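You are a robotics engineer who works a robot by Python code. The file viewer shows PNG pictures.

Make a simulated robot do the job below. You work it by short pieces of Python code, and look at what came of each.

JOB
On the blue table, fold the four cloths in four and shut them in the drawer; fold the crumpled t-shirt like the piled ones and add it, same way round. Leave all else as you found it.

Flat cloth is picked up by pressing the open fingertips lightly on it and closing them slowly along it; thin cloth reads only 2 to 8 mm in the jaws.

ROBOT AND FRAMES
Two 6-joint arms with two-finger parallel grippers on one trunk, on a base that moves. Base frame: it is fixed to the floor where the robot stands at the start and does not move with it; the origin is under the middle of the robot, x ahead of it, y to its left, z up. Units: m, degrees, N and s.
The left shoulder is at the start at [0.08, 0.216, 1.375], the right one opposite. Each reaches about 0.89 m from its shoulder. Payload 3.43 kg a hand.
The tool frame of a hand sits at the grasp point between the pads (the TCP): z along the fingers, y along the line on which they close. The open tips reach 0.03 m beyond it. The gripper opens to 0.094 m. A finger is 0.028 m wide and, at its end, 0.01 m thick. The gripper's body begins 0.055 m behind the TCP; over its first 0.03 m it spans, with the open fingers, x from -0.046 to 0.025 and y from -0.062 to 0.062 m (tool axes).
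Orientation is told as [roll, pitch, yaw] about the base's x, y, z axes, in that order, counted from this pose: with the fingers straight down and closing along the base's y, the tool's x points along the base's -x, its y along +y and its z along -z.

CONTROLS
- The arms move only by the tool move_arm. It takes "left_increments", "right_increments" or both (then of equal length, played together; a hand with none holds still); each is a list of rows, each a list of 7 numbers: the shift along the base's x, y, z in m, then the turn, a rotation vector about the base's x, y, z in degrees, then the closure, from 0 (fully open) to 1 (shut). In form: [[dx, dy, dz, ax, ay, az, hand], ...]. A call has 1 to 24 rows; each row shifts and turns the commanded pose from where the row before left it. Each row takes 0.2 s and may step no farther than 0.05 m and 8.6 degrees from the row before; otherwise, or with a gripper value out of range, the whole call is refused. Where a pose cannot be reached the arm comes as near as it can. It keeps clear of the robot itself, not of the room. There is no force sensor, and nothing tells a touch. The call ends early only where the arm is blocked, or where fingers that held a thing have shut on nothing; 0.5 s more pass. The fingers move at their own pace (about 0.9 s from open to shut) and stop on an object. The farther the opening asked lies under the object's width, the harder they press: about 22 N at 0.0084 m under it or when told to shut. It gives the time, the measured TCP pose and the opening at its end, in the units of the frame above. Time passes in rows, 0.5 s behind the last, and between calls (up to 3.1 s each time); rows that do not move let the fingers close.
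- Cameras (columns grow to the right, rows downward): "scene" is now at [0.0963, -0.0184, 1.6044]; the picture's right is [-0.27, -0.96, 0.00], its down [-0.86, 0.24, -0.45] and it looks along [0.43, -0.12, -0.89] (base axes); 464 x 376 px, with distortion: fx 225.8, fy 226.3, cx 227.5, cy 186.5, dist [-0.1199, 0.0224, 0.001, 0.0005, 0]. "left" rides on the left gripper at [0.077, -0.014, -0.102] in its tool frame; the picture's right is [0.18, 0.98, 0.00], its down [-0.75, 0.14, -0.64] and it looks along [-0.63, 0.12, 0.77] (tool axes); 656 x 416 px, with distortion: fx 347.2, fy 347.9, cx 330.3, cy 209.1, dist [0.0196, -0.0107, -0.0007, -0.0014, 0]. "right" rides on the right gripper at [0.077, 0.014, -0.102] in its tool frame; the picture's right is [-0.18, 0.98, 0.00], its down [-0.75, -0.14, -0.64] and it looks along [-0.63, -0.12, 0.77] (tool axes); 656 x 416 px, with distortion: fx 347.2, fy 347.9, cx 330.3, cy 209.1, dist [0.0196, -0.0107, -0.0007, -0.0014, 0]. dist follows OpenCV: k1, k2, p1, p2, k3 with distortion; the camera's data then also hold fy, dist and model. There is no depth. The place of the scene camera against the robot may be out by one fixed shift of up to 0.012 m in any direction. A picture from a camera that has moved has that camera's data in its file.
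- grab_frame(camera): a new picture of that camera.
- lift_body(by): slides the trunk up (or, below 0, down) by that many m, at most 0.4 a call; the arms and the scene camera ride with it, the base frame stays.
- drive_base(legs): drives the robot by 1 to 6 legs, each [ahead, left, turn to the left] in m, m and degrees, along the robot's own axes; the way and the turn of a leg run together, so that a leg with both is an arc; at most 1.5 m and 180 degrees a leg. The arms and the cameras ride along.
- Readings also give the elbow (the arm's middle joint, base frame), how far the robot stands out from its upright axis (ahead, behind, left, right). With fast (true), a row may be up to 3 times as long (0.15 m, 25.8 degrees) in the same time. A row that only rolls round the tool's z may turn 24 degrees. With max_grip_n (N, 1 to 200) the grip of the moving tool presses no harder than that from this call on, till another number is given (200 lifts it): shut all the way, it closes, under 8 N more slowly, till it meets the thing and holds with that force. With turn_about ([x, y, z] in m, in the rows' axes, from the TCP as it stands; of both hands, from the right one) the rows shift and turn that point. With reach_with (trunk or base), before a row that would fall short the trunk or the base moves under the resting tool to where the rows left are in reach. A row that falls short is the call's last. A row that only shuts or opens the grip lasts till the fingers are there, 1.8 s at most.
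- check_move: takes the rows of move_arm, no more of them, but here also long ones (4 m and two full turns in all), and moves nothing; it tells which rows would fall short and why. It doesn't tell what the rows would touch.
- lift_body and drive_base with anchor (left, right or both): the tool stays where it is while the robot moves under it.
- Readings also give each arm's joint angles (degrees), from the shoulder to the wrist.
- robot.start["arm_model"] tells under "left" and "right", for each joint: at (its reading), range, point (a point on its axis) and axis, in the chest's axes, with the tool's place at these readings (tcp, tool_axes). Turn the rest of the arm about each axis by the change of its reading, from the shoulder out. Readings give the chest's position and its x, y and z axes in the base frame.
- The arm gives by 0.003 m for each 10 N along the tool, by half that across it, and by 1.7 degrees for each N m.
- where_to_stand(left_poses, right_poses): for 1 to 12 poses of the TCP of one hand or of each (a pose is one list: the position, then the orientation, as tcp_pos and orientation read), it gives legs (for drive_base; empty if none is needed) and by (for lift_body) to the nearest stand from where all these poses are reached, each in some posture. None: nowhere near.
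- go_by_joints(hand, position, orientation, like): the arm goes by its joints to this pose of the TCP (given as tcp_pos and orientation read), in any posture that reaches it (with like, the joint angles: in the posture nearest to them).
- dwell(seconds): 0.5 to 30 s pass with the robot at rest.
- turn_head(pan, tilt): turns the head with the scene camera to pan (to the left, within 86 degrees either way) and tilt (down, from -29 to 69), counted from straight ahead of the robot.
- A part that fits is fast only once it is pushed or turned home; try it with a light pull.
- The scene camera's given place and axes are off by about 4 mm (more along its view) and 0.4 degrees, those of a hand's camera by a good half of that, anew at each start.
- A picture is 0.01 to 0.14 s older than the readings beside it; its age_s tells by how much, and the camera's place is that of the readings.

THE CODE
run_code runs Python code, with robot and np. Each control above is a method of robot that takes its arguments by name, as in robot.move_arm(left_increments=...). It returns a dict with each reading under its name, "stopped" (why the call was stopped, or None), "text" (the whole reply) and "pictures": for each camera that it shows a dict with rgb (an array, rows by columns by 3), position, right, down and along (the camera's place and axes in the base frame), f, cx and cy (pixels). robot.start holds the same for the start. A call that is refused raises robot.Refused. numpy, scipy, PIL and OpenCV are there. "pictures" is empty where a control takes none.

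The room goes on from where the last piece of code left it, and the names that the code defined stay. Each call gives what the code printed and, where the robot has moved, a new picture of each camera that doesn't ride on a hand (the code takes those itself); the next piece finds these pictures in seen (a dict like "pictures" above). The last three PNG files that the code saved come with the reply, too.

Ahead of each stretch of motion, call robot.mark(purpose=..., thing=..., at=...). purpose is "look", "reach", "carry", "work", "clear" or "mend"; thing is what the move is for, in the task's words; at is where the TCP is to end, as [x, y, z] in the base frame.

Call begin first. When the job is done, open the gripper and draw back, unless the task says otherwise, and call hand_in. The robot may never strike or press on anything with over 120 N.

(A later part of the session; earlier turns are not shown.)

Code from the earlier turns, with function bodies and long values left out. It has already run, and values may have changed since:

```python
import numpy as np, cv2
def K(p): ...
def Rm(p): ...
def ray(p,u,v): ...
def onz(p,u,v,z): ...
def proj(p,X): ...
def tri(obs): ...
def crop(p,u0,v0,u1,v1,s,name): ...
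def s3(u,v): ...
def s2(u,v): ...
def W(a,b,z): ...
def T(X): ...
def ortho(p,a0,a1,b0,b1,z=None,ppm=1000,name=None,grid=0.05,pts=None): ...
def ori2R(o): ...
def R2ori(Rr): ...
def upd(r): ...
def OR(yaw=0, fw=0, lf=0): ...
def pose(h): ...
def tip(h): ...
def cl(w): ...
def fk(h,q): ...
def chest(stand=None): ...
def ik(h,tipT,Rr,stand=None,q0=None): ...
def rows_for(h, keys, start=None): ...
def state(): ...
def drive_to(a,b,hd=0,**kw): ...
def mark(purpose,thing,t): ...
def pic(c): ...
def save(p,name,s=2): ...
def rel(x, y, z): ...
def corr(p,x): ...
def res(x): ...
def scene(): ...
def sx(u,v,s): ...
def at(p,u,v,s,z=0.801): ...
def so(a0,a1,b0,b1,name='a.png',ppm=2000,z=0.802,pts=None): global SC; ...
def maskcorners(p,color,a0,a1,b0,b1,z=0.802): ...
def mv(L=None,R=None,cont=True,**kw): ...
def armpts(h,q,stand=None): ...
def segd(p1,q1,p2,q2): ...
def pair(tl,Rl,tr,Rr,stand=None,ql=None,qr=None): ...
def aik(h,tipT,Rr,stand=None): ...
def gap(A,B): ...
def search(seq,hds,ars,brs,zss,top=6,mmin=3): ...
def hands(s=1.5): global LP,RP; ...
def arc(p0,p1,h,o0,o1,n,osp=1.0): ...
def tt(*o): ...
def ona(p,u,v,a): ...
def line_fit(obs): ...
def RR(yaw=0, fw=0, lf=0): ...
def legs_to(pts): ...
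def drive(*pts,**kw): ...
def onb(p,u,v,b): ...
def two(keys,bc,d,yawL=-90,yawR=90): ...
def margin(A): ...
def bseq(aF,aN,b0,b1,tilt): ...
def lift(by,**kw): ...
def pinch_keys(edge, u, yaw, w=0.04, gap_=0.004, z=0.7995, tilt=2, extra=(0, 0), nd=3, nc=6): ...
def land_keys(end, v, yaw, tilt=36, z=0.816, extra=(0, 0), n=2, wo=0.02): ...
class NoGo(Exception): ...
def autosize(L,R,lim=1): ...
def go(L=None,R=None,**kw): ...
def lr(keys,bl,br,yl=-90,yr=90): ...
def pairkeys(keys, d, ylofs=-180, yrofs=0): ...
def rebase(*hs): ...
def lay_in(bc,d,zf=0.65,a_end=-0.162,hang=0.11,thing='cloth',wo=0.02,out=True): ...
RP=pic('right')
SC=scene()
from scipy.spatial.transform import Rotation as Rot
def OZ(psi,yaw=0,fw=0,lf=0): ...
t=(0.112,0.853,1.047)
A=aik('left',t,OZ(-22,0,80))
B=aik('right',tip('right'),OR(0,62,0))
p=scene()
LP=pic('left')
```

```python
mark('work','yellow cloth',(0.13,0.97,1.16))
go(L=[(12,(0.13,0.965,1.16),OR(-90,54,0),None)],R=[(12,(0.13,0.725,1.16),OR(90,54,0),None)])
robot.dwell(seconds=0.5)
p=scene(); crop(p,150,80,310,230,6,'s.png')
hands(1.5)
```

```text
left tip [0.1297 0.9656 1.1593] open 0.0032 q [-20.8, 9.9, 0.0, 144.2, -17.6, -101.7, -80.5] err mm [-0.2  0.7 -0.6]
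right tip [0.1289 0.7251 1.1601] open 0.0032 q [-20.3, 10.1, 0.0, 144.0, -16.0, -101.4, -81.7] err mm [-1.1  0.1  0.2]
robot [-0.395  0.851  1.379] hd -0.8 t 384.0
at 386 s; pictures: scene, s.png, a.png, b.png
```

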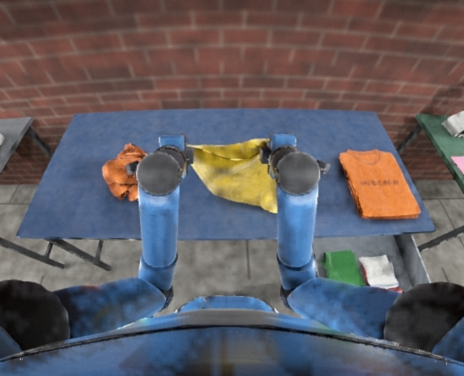

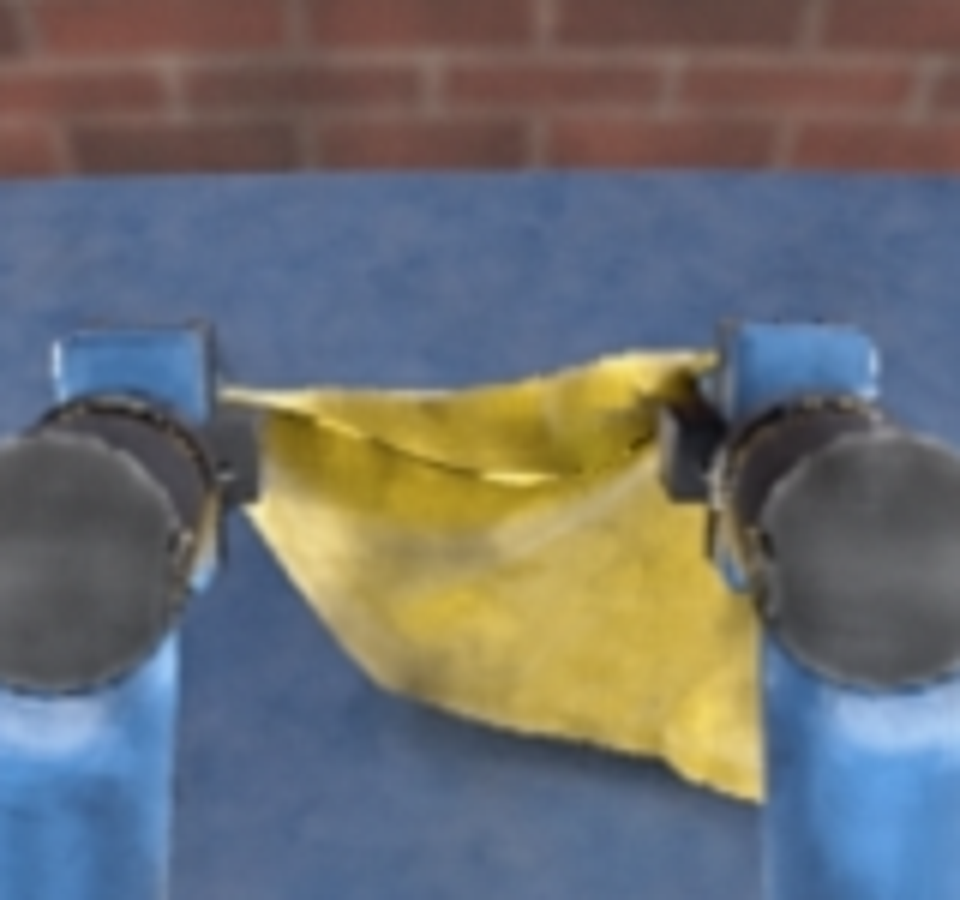

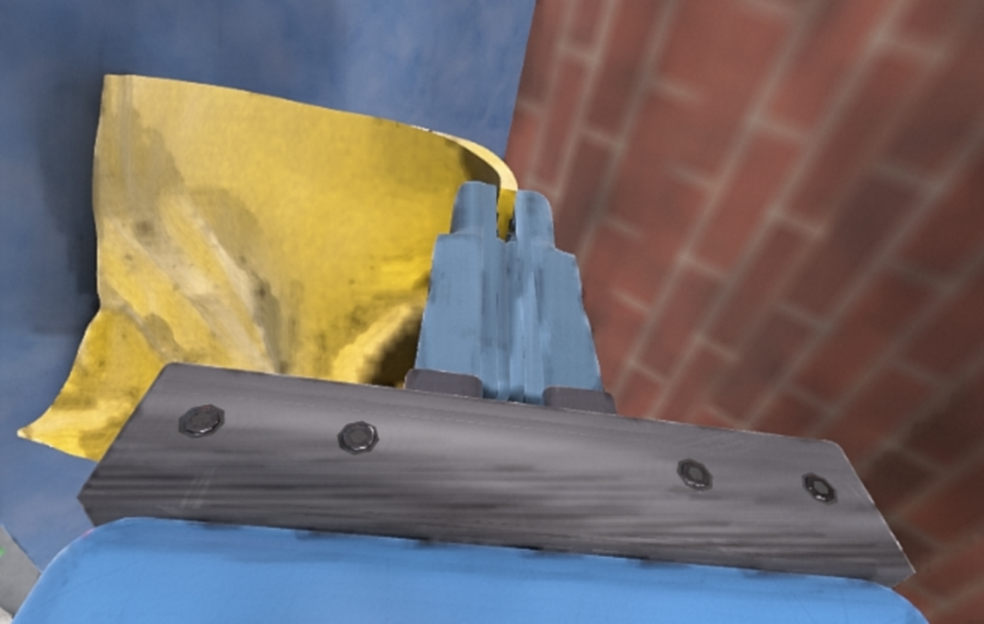

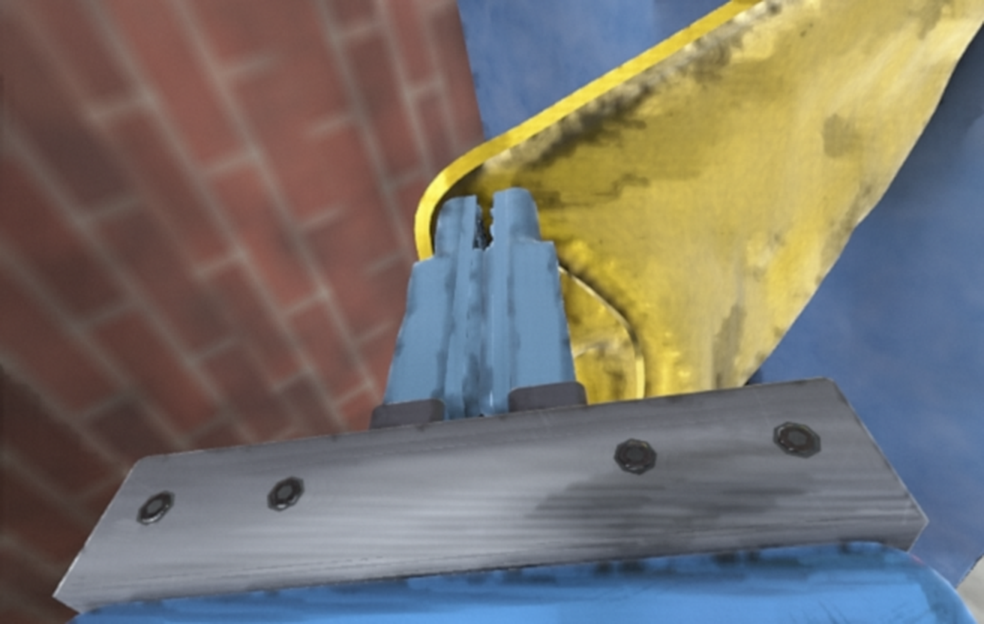

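```python
c1=tt((p,150+382/6,80+688/6,1),(LP,105,75,1.5))
c2=tt((p,150+765/6,80+802/6,1),(LP,18,433,1.5))
print(np.linalg.norm(c1-c2), np.linalg.norm(c1-tip('left')), np.linalg.norm(c2-tip('right')))
crop(RP,240,60,480,280,5,'b.png')
```

```text
[0.1692 0.8965 0.827 ] [array([ 0.1, -0.2]), array([-1.3, -0.4])]
[0.0503 0.6671 0.8652] [array([-1.6,  3.7]), array([17.5,  0.9])]
0.26116668840359636 0.3417071711059506 0.3106756245140676
at 386 s; pictures: b.png
```

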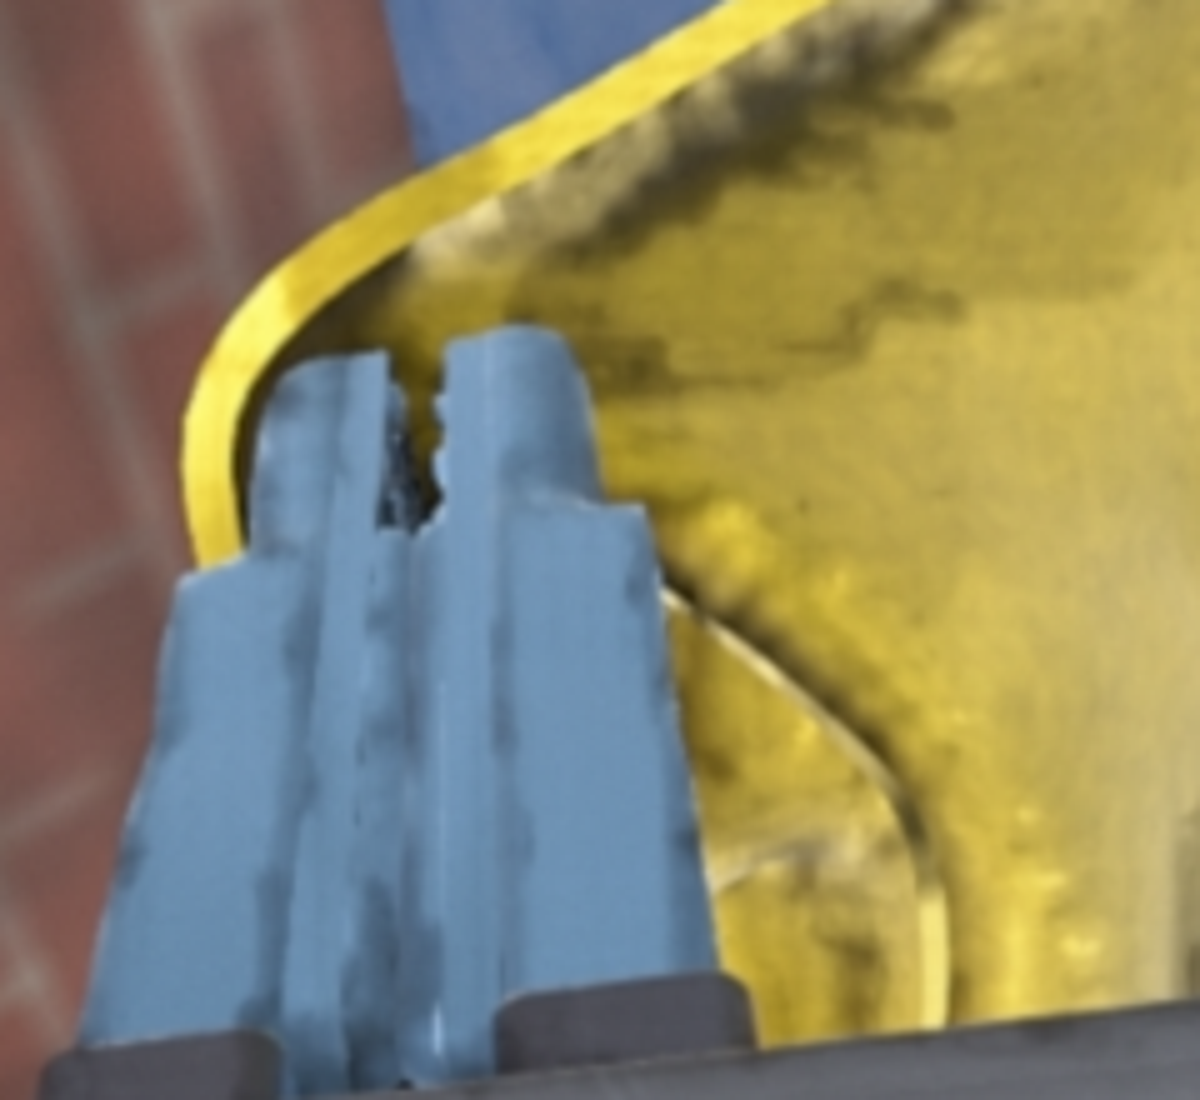

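```python
for st,ts in [(-0.56,[(-0.07,0.83)]),(-0.25,[(0.24,0.83),(0.40,0.83),(0.25,0.92),(0.075,0.822)])]:
    for a,z in ts:
        out=[]
        for fw in (-10,0,5,15,30):
            A=aik('right',(a,0.715,z),OR(90,fw,0),stand=(st,0.85,1.379,0))
            out.append((fw,None if A is None else round(margin(A),1)))
        print(st,a,z,out)
mark('work','yellow cloth',(-0.07,0.977,0.83))
drive((-0.565,0.85,0))
state()
rebase()
bl=tip('left')[1]; br=tip('right')[1]; bc=(bl+br)/2
go(L=[(3,(-0.06,bc+0.128,1.08),OR(-90,46,0),None),(7,(-0.07,bc+0.131,0.832),OR(-90,22,0),None)],
   R=[(3,(-0.06,bc-0.128,1.08),OR(90,44,0),None),(7,(-0.07,bc-0.131,0.832),OR(90,8,0),None)])
p=scene(); crop(p,150,100,310,250,6,'s.png')
hands(1.5)
```

```text
-0.56 -0.07 0.83 [(-10, np.float64(5.1)), (0, np.float64(11.9)), (5, np.float64(16.0)), (15, np.float64(25.8)), (30, np.float64(38.7))]
-0.25 0.24 0.83 [(-10, np.float64(5.1)), (0, np.float64(11.9)), (5, np.float64(16.0)), (15, np.float64(25.8)), (30, np.float64(38.7))]
-0.25 0.4 0.83 [(-10, None), (0, np.float64(25.5)), (5, np.float64(30.4)), (15, np.float64(35.9)), (30, np.float64(45.9))]
-0.25 0.25 0.92 [(-10, np.float64(-9.3)), (0, np.float64(-3.0)), (5, np.float64(0.9)), (15, np.float64(10.1)), (30, np.float64(26.6))]
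-0.25 0.075 0.822 [(-10, np.float64(1.9)), (0, np.float64(11.6)), (5, np.float64(17.2)), (15, np.float64(23.0)), (30, np.float64(22.5))]
left tip [-0.0371  0.9695  1.1599] open 0.0032 q [-20.9, 9.9, 0.0, 144.2, -17.6, -101.7, -80.5] 
right tip [-0.0338  0.7296  1.1605] open 0.0032 q [-20.3, 10.1, 0.0, 143.9, -16.1, -101.3, -81.5] 
robot [-0.56   0.847  1.379] hd 0.0 t 387.8
left tip [-0.0371  0.9695  1.1599] open 0.0032 q [-20.9, 9.9, 0.0, 144.2, -17.6, -101.7, -80.5] 
right tip [-0.0338  0.7296  1.1605] open 0.0032 q [-20.3, 10.1, 0.0, 143.9, -16.1, -101.3, -81.5] 
robot [-0.56   0.847  1.379] hd 0.0 t 387.8
left tip [-0.0691  0.9806  0.832 ] open 0.0032 q [-14.5, -3.6, 0.0, 106.4, -5.4, -81.4, -75.7] err mm [ 0.8  0.1 -0. ]
right tip [-0.0689  0.7186  0.8323] open 0.0032 q [-13.0, 5.3, 0.0, 99.1, -2.0, -96.8, -77.1] err mm [1.1 0.1 0.3]
robot [-0.559  0.847  1.379] hd 0.0 t 390.7
at 392 s; pictures: scene, s.png, a.png, b.png
```

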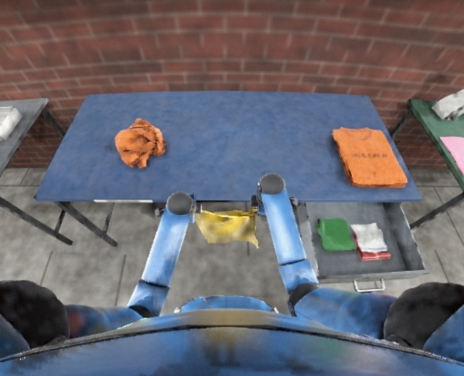

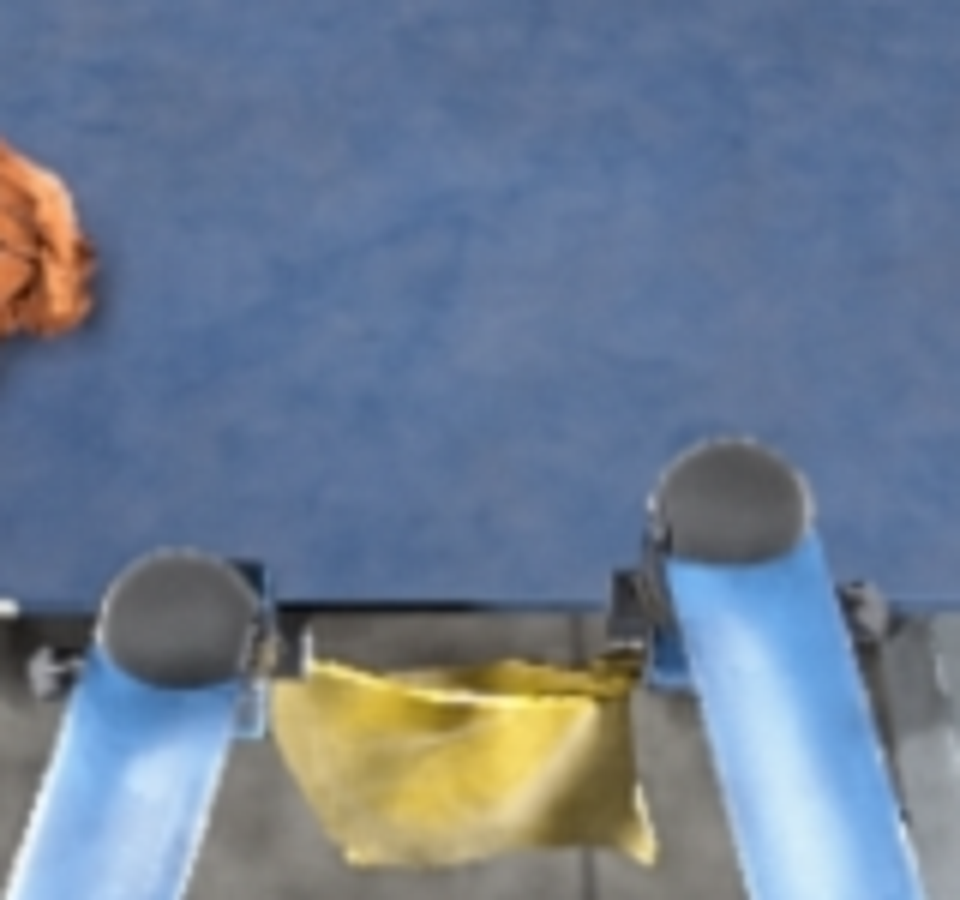

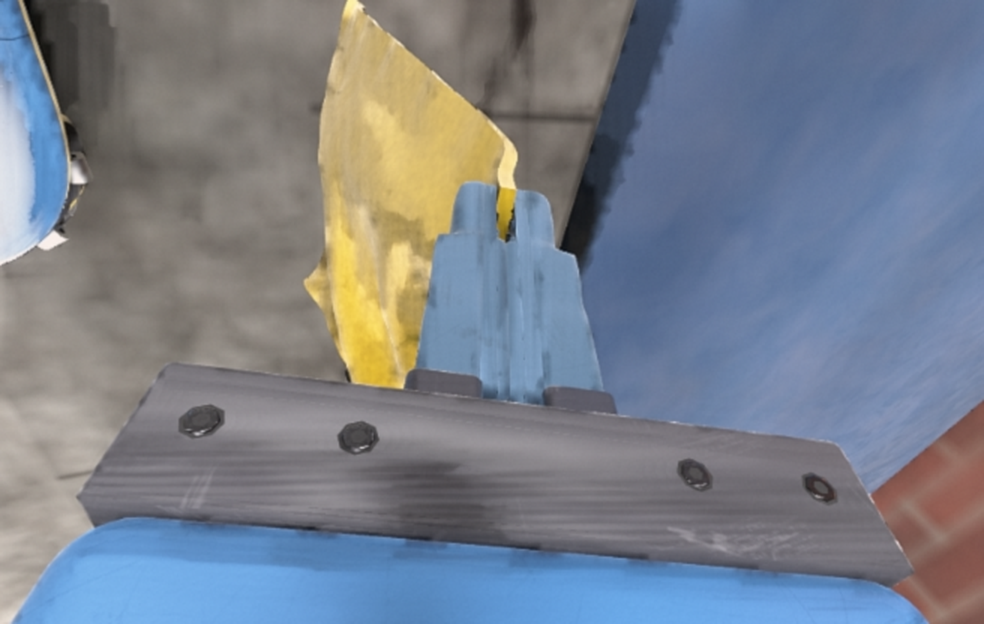

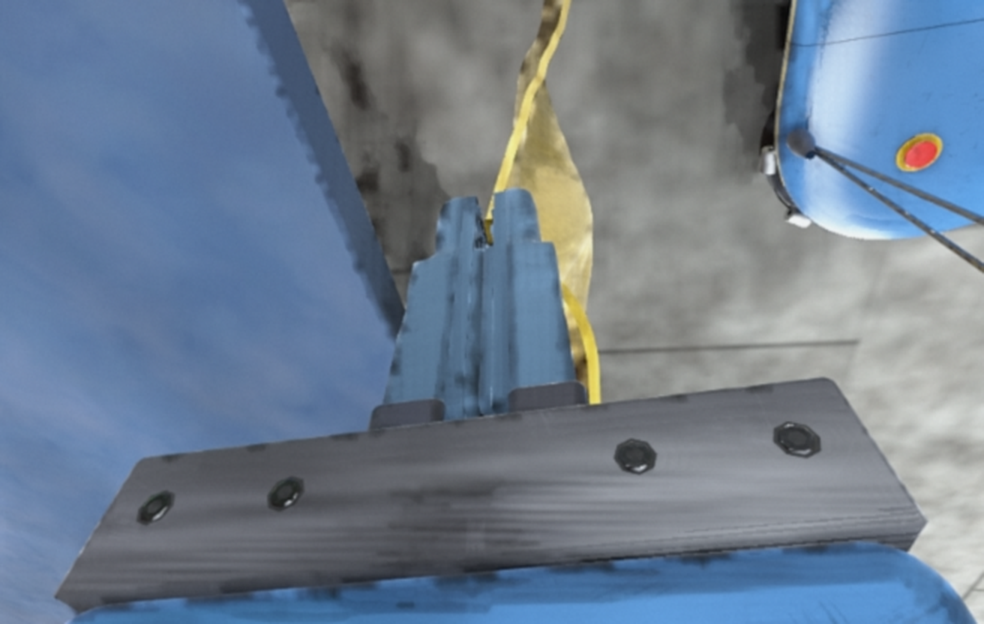

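```python
mark('work','yellow cloth',(0.39,0.983,0.826))
go(L=[(6,(0.075,bc+0.134,0.828),OR(-90,28,0),None)],R=[(6,(0.075,bc-0.134,0.828),OR(90,15,0),None)],quiet=True)
drive((-0.25,0.847,0))
state()
so(-0.05,0.55,0.6,1.1,'s.png',1600)
hands(1.5)
```

```text
left tip [0.3819 0.9802 0.8284] open 0.0032 q [-10.2, 15.5, 0.0, 80.4, -5.0, -68.5, -79.1] 
right tip [0.381  0.7119 0.8275] open 0.0032 q [-9.5, 23.8, 0.0, 71.3, -2.7, -80.2, -80.2] 
robot [-0.253  0.846  1.379] hd -0.2 t 398.1
left tip [0.3819 0.9802 0.8284] open 0.0032 q [-10.2, 15.5, 0.0, 80.4, -5.0, -68.5, -79.1] 
right tip [0.381  0.7119 0.8275] open 0.0032 q [-9.5, 23.8, 0.0, 71.3, -2.7, -80.2, -80.2] 
robot [-0.253  0.846  1.379] hd -0.2 t 398.1
at 398 s; pictures: scene, s.png, a.png, b.png
```

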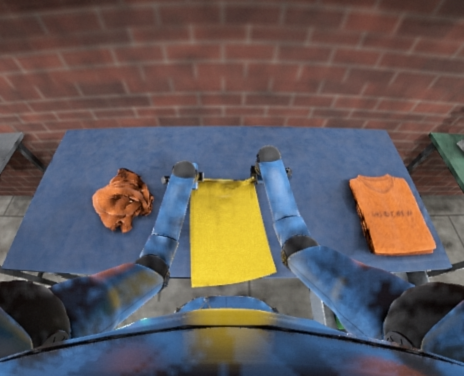

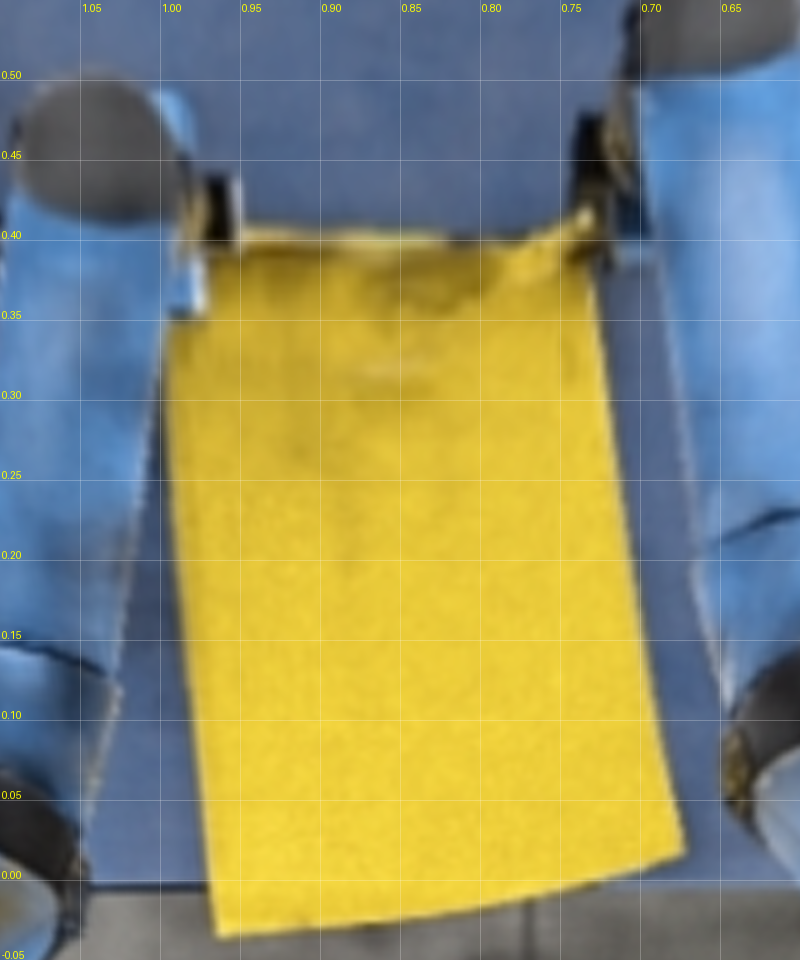

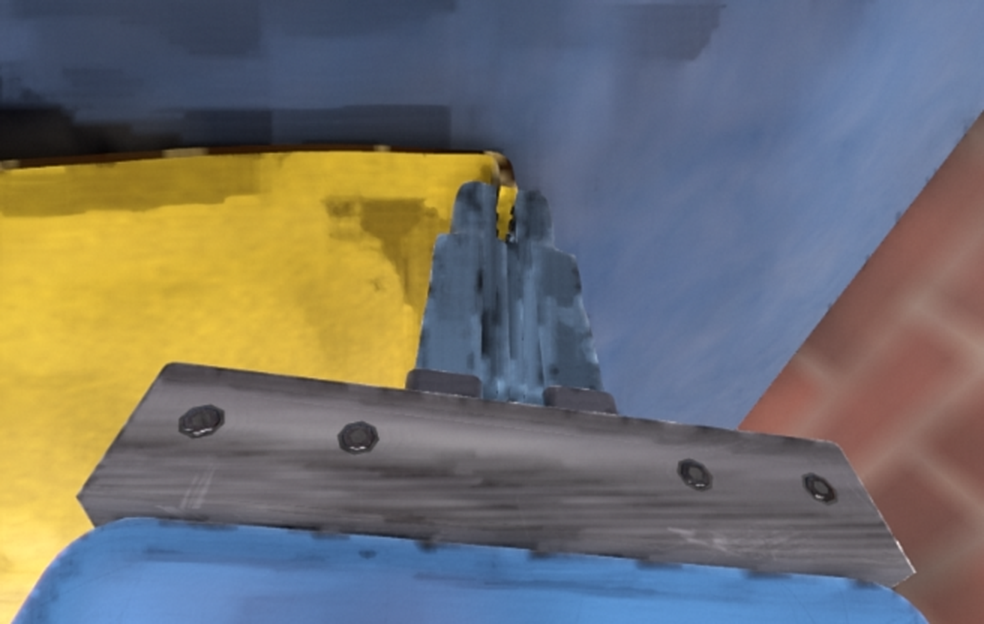

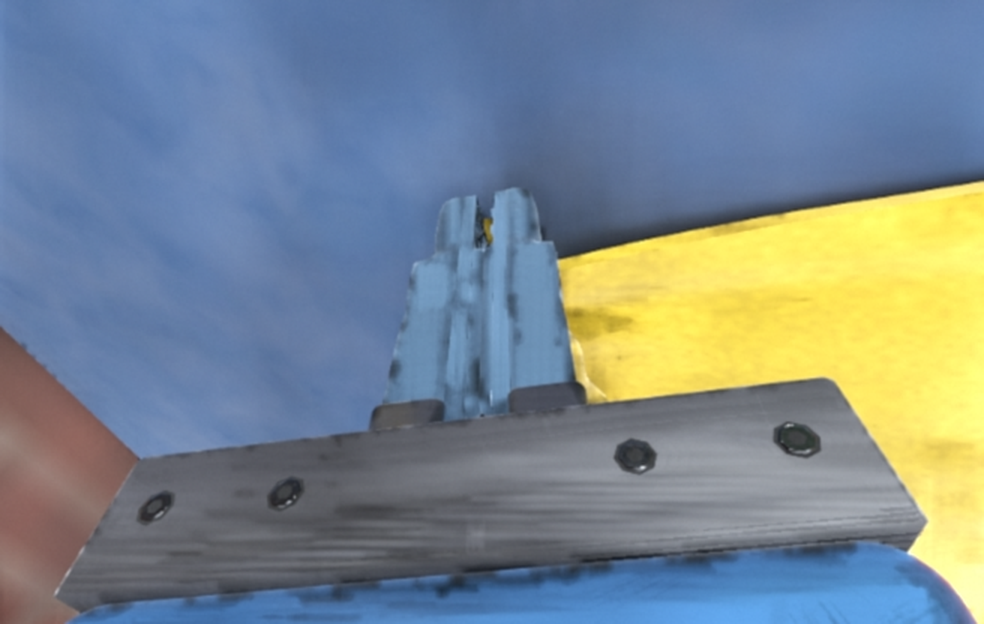

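```python
rebase()
go(L=[(6,(0.478,0.972,0.826),OR(-90,40,0),None)],R=[(6,(0.440,0.708,0.826),OR(90,28,0),None)])
so(-0.05,0.55,0.6,1.1,'s.png',1600)
print(maskcorners(SC,'yellow',0,0.3,0.65,1.1))
```

```text
left tip [0.4785 0.9723 0.825 ] open 0.0032 q [-10.0, 26.4, 0.0, 58.4, -8.6, -45.5, -76.3] err mm [ 0.5  0.4 -1. ]
right tip [0.4409 0.7073 0.8256] open 0.0032 q [-8.8, 26.0, 0.0, 64.3, -4.7, -62.8, -79.9] err mm [ 1.1 -0.7 -0.3]
robot [-0.252  0.846  1.379] hd -0.2 t 400.0
{'nl': array([0.064, 1.003]), 'nr': array([0.072, 0.708]), 'fl': array([0.3  , 1.002]), 'fr': array([0.3  , 0.713]), 'area': 0.070845}
at 400 s; pictures: scene, s.png
```

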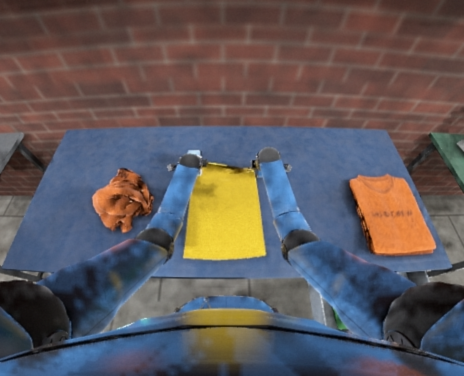

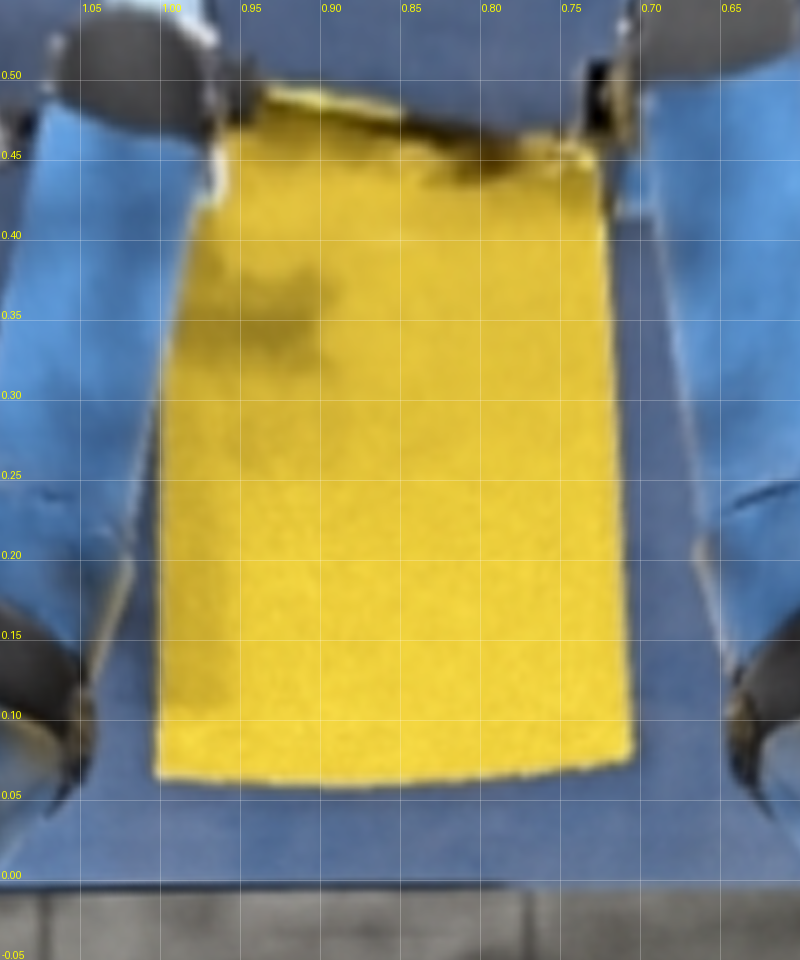

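```python
mark('work','yellow cloth',(0.095,0.985,0.82))
go(L=[(3,(0.42,0.976,0.90),OR(-90,38,0),None),(3,(0.30,0.98,0.935),OR(-90,36,0),None),(3,(0.19,0.983,0.905),OR(-90,36,0),None),(2,(0.135,0.984,0.862),OR(-90,38,0),None)],
   R=[(3,(0.395,0.711,0.895),OR(90,24,0),None),(3,(0.29,0.714,0.93),OR(90,20,0),None),(3,(0.185,0.716,0.905),OR(90,16,0),None),(2,(0.13,0.717,0.862),OR(90,12,0),None)])
so(-0.05,0.45,0.6,1.1,'s.png',1800)
hands(1.5)
```

```text
left tip [0.1356 0.984  0.8617] open 0.0032 q [-25.4, -28.3, 0.0, 125.8, -17.2, -63.4, -61.7] err mm [ 0.7  0.  -0.2]
right tip [0.1306 0.7169 0.8617] open 0.0032 q [-19.0, -12.5, 0.0, 122.7, -3.9, -98.8, -72.2] err mm [ 0.7 -0.1 -0.2]
robot [-0.252  0.845  1.379] hd -0.2 t 402.8
at 403 s; pictures: scene, s.png, a.png, b.png
```

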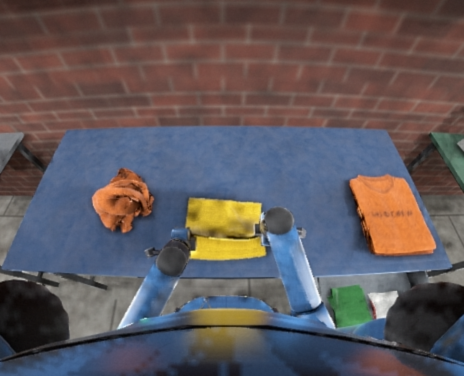

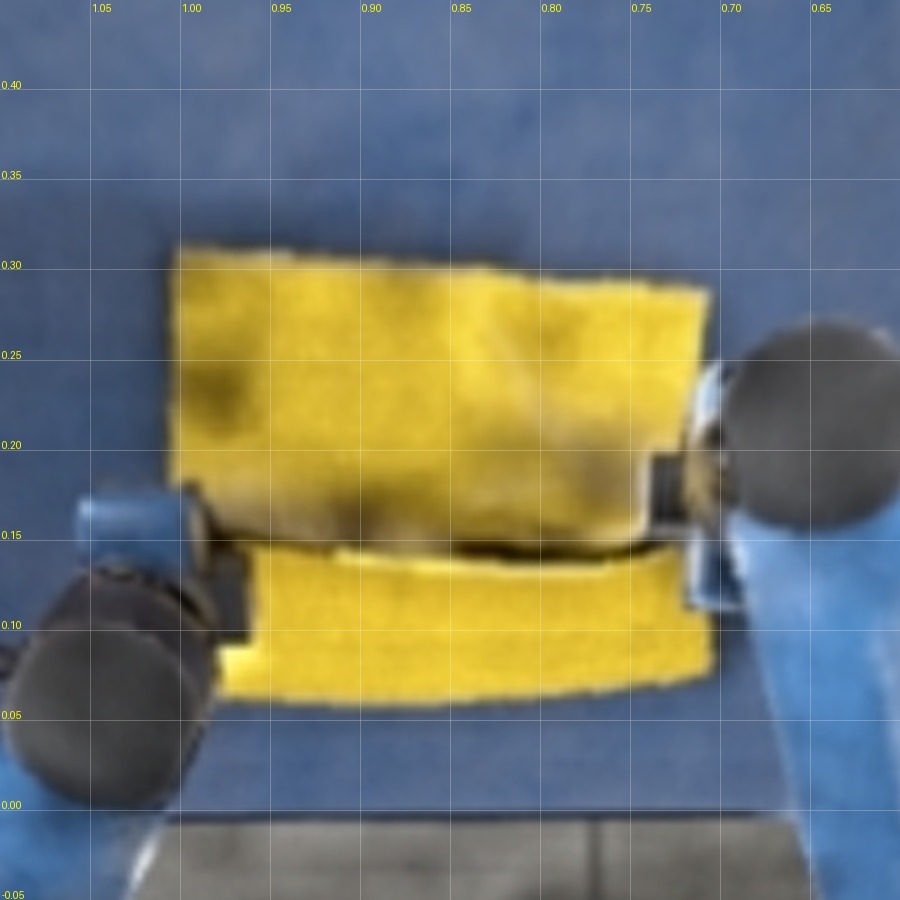

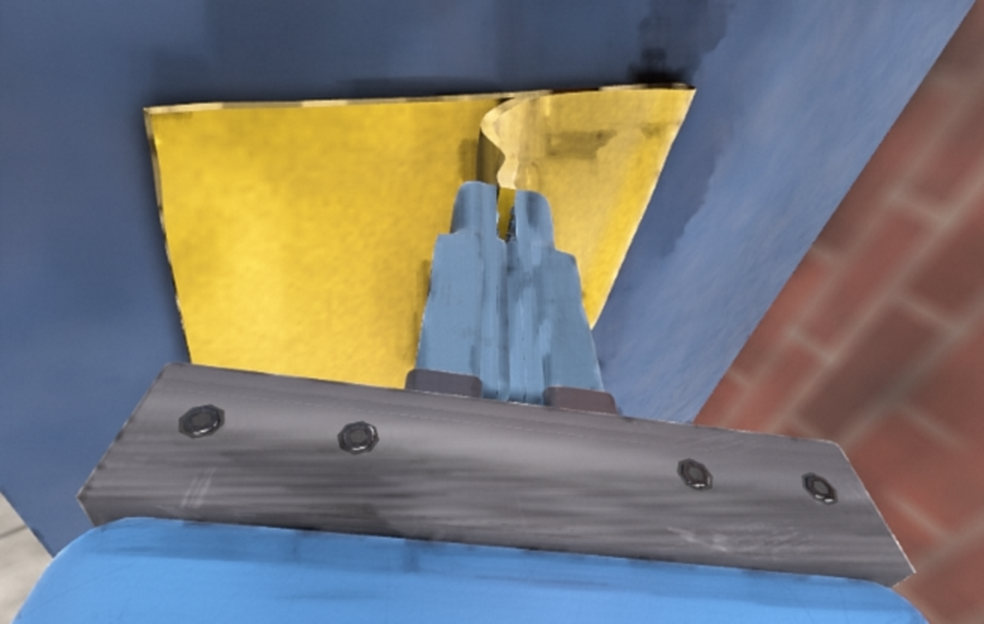

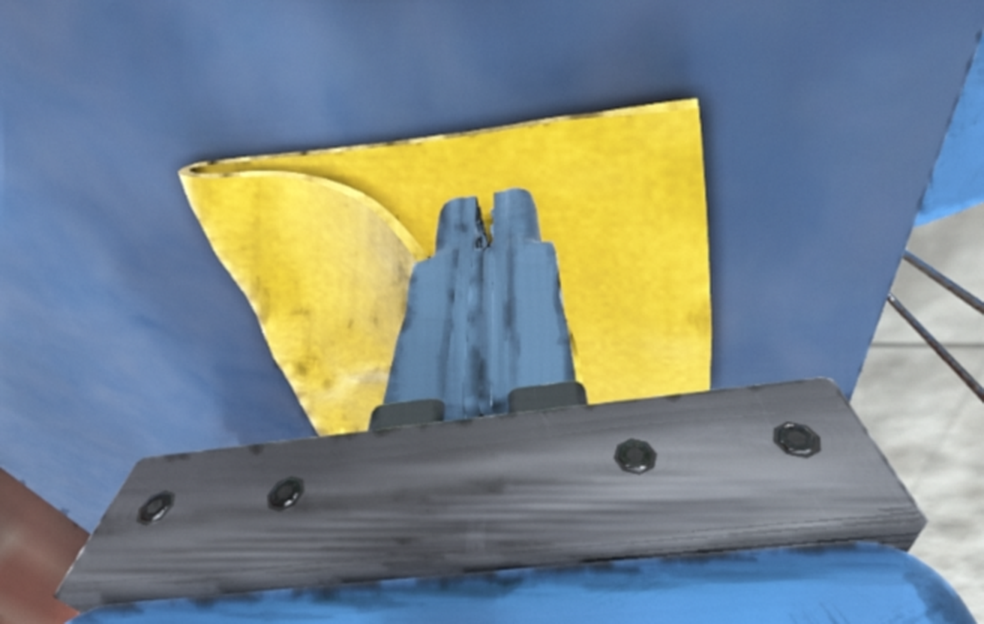

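```python
go(L=[(3,(0.088,0.985,0.822),OR(-90,44,0),None)],R=[(3,(0.088,0.710,0.820),OR(90,10,0),None)],quiet=True)
mark('clear','yellow cloth',(0.03,1.0,0.87))
go(L=[(3,(0.086,0.986,0.822),None,cl(0.02)),(3,(0.045,0.995,0.84),OR(-90,48,0),None),(2,(0.035,1.01,0.88),OR(-90,44,0),None)],
   R=[(3,(0.087,0.708,0.820),None,cl(0.02)),(3,(0.078,0.675,0.83),OR(90,12,0),None),(2,(0.075,0.65,0.88),OR(90,16,0),None)])
so(-0.05,0.45,0.6,1.1,'s.png',1800)
hands(1.5)
```

```text
left tip [0.0358 1.0099 0.8796] open 0.0203 q [-50.2, -48.2, 0.0, 133.7, -38.3, -60.0, -27.8] err mm [ 0.7 -0.2 -0.5]
right tip [0.0763 0.6503 0.8797] open 0.0203 q [-6.1, -26.3, 0.0, 135.2, -1.6, -93.2, -84.4] err mm [ 1.4  0.2 -0.2]
robot [-0.251  0.846  1.379] hd -0.2 t 411.8
at 412 s; pictures: scene, s.png, a.png, b.png
```

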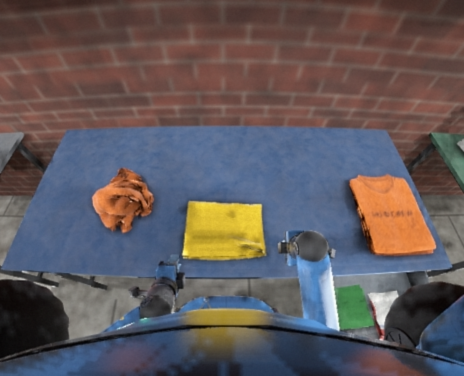

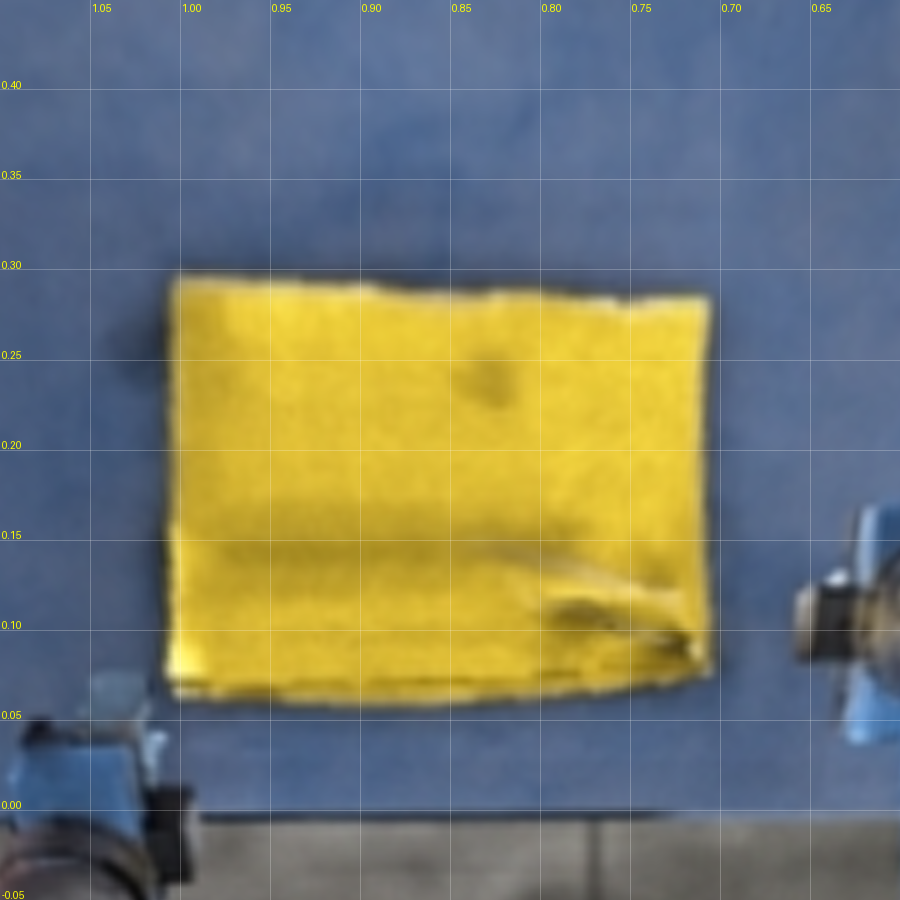

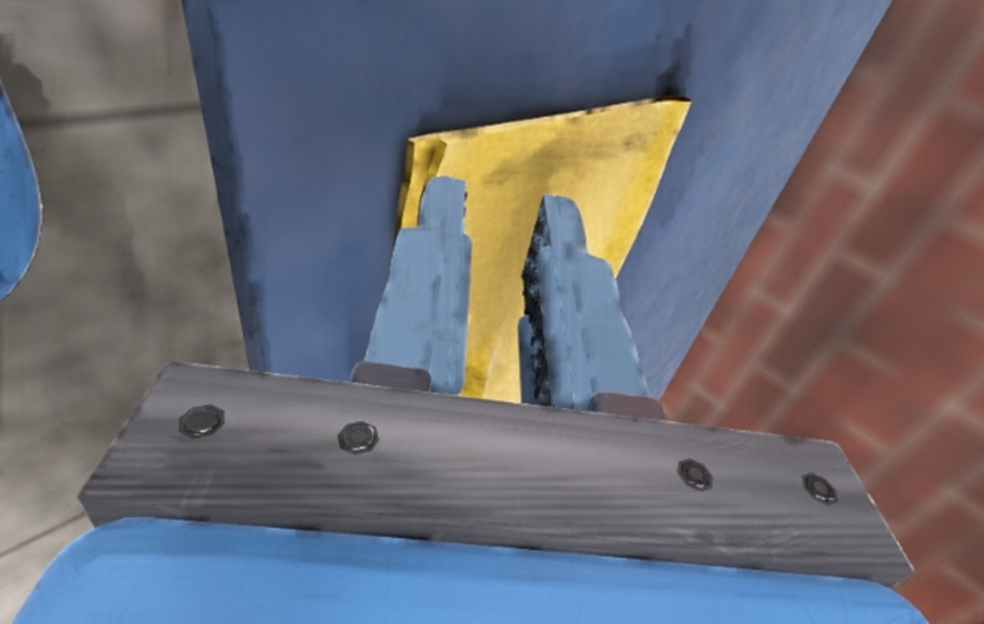

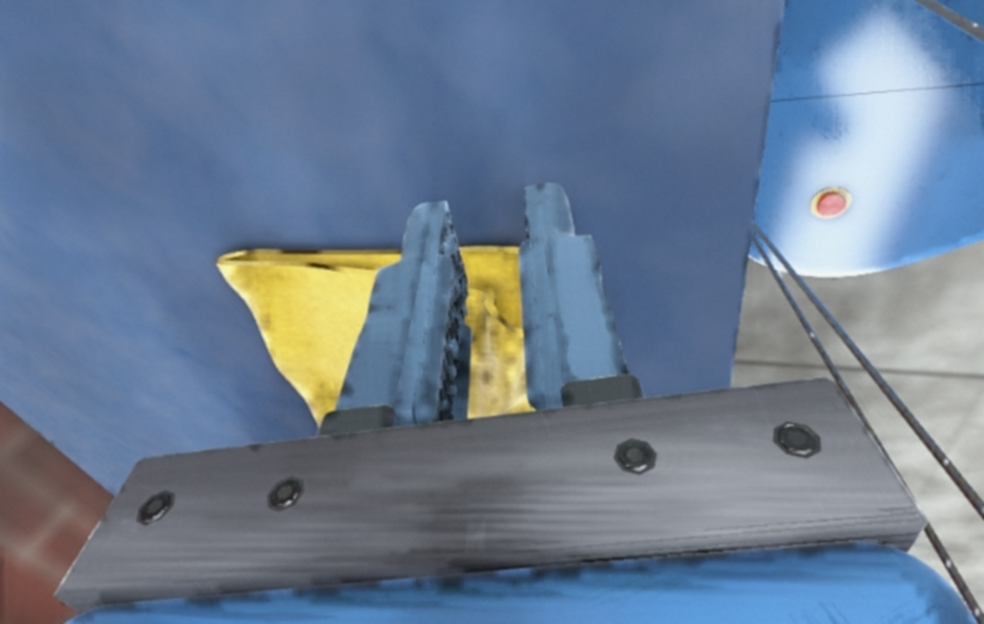

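```python
crop(RP,130,130,400,300,5,'b.png')
so(0.03,0.2,0.67,0.87,'s.png',4500)
print(maskcorners(SC,'yellow',0,0.35,0.68,1.05))
st=(-0.195,1.178,1.379,-50)
for h,t,R in [('left',(0.262,0.725,0.80),OR(-180,0,0)),('right',(0.10,0.725,0.80),OR(0,0,0)),('left',(0.262,0.735,0.86),OR(-180,0,-10)),('right',(0.10,0.735,0.86),OR(0,0,-10))]:
    A=aik(h,t,R,stand=st); print(h,None if A is None else (np.round(A['q']),round(margin(A),1),np.round(T(A['el']),2)))
st=(-0.195,1.31,1.379,-50)
for h,t,R in [('left',(0.262,0.97,0.82),OR(-180,0,-38)),('right',(0.095,0.97,0.82),OR(0,0,-38)),('left',(0.25,0.87,0.80),OR(-180,0,0)),('right',(0.11,0.87,0.80),OR(0,0,0))]:
    A=aik(h,t,R,stand=st); print(h,None if A is None else (np.round(A['q']),round(margin(A),1),np.round(T(A['el']),2)))
k,f=pinch_keys((0.10,0.708),(0,1),0,w=0.05,z=0.7992,tilt=2,nc=8)
for x in k: print(x[0],np.round(x[1],4),None if x[2] is None else np.round(x[2][:,2],3),x[3])
print(f)
```

```text
{'nl': array([0.064, 1.004]), 'nr': array([0.075, 0.706]), 'fl': array([0.296, 1.002]), 'fr': array([0.282, 0.706]), 'area': 0.070228}
left (array([ -16.,   46.,   30.,   -0.,  -75., -114.]), np.float64(9.6), array([0.14, 1.  , 1.15]))
right (array([-18.,  21.,  73.,  -0., -93., -32.]), np.float64(21.5), array([-0.17,  0.89,  1.05]))
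left (array([ -13.,   31.,   67.,    4.,  -89., -116.]), np.float64(26.4), array([0.12, 1.06, 1.09]))
right (array([ -24.,   17.,   89.,   -9., -101.,  -28.]), np.float64(14.2), array([-0.18,  0.92,  1.04]))
left (array([   1.,    1.,   93.,   26.,  -66., -136.]), np.float64(36.0), array([0.05, 1.35, 1.02]))
right (array([-51.,   8.,  86., -38., -93.,  -1.]), np.float64(5.4), array([-0.22,  1.11,  1.02]))
left (array([ -16.,   39.,   42.,    0.,  -81., -114.]), np.float64(21.7), array([0.13, 1.15, 1.12]))
right (array([-20.,  21.,  72.,  -0., -93., -30.]), np.float64(21.7), array([-0.17,  1.03,  1.05]))
2 [0.1    0.729  0.8052] [ 0.009  0.034 -0.999] 0.46808510638297873
1 [0.1    0.729  0.8002] None None
1 [0.1    0.729  0.7992] None None
8 [0.1    0.75   0.7992] None 1.0
1 [0.1    0.75   0.7995] None None
2 [0.1    0.75   0.8012] None None
[0.1  0.75]
at 412 s; pictures: b.png, s.png
```

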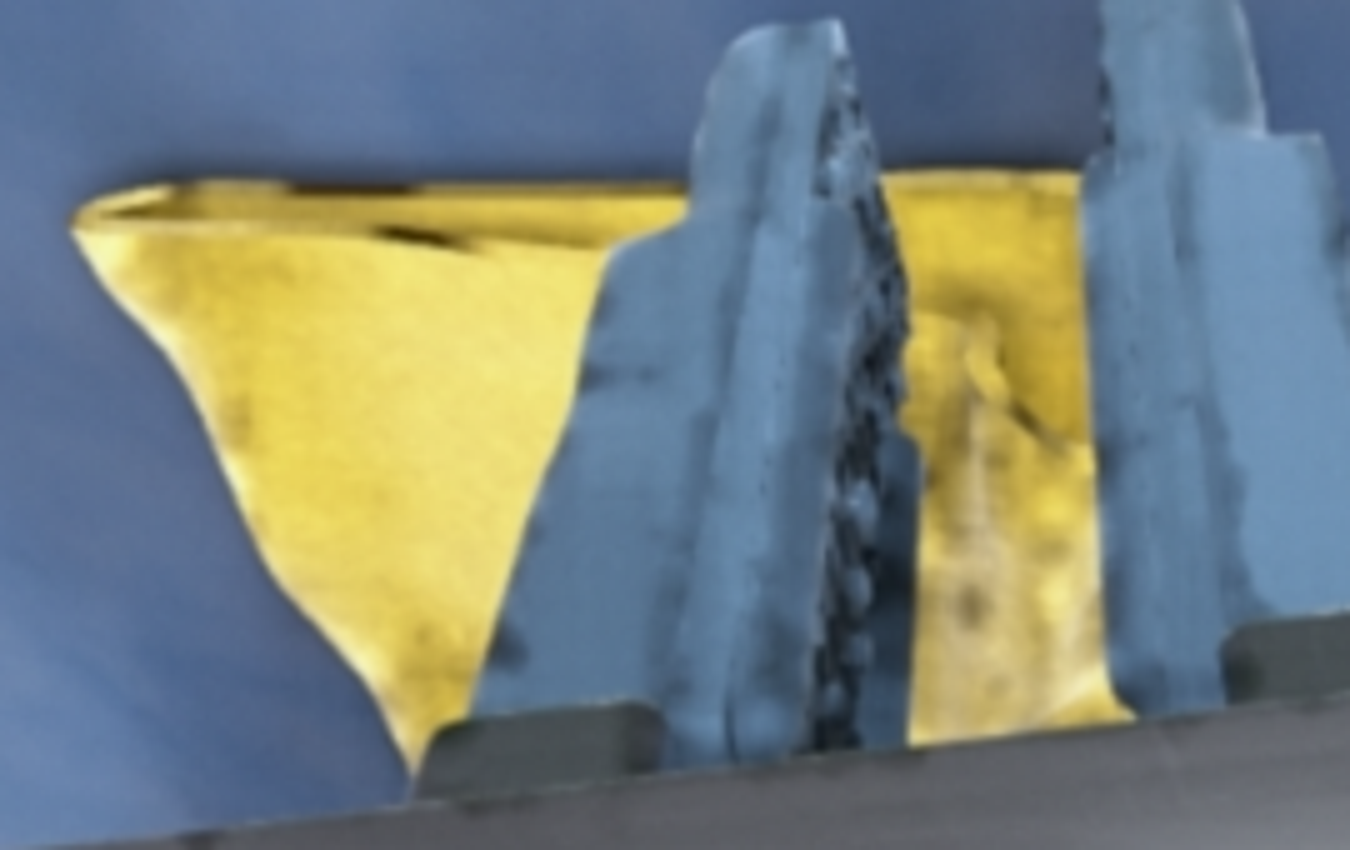

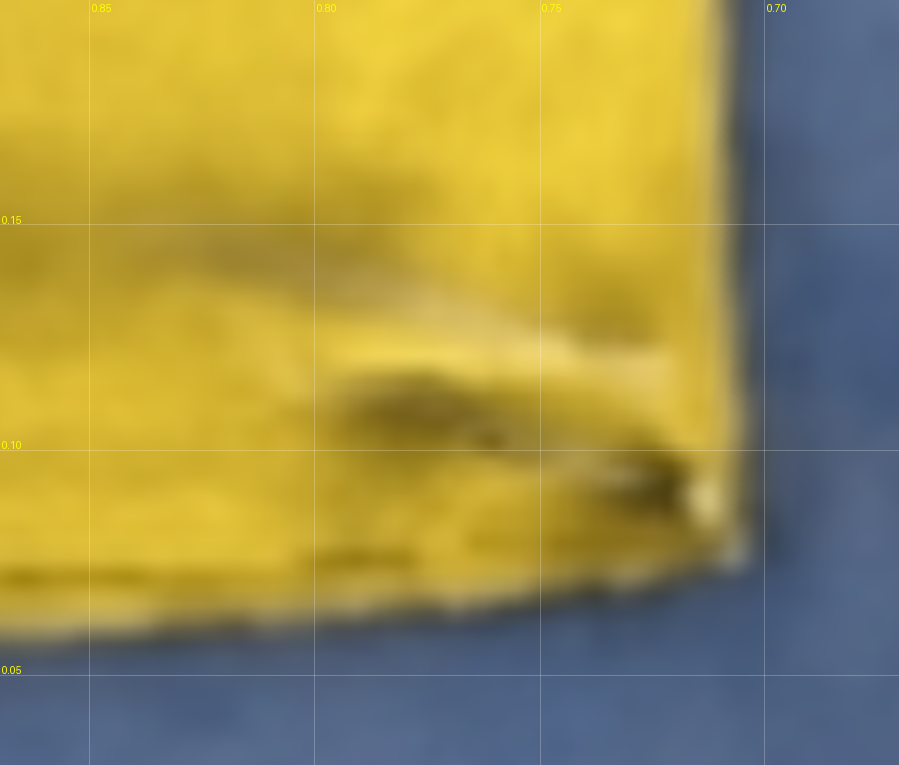

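```python
mark('reach','yellow cloth',(0.26,0.729,0.835))
drive((-0.195,1.172,-50))
state(); rebase()
go(L=[(5,(0.20,0.90,0.885),OR(-160,14,-14),cl(0.05)),(5,(0.258,0.729,0.838),OR(-180,0,5),None)],
   R=[(5,(0.0,0.76,0.885),OR(15,6,-8),cl(0.05)),(5,(0.108,0.729,0.838),OR(0,0,5),None)])
hands(1.5)
so(-0.05,0.45,0.6,1.1,'s.png',1800)
```

```text
left tip [0.1214 1.0649 0.88  ] open 0.0203 q [-49.4, -48.4, 0.0, 133.8, -38.0, -59.3, -28.3] 
right tip [-0.1298  0.8037  0.8797] open 0.0203 q [-6.1, -26.2, 0.0, 135.2, -1.6, -93.3, -84.4] 
robot [-0.189  1.181  1.379] hd -50.4 t 414.8
left tip [0.1214 1.0649 0.88  ] open 0.0203 q [-49.4, -48.4, 0.0, 133.8, -38.0, -59.3, -28.3] 
right tip [-0.1298  0.8037  0.8797] open 0.0203 q [-6.1, -26.2, 0.0, 135.2, -1.6, -93.3, -84.4] 
robot [-0.189  1.181  1.379] hd -50.4 t 414.8
left tip [0.2585 0.7286 0.8372] open 0.05 q [-16.9, 46.0, 0.0, 35.7, -1.8, -86.2, -112.7] err mm [ 0.6 -0.3 -0.8]
right tip [0.1086 0.7295 0.8383] open 0.05 q [-16.7, 23.0, 0.0, 75.9, 4.3, -101.8, -32.9] err mm [0.7 0.4 0.3]
robot [-0.188  1.182  1.379] hd -50.3 t 418.4
at 418 s; pictures: scene, a.png, b.png, s.png
```

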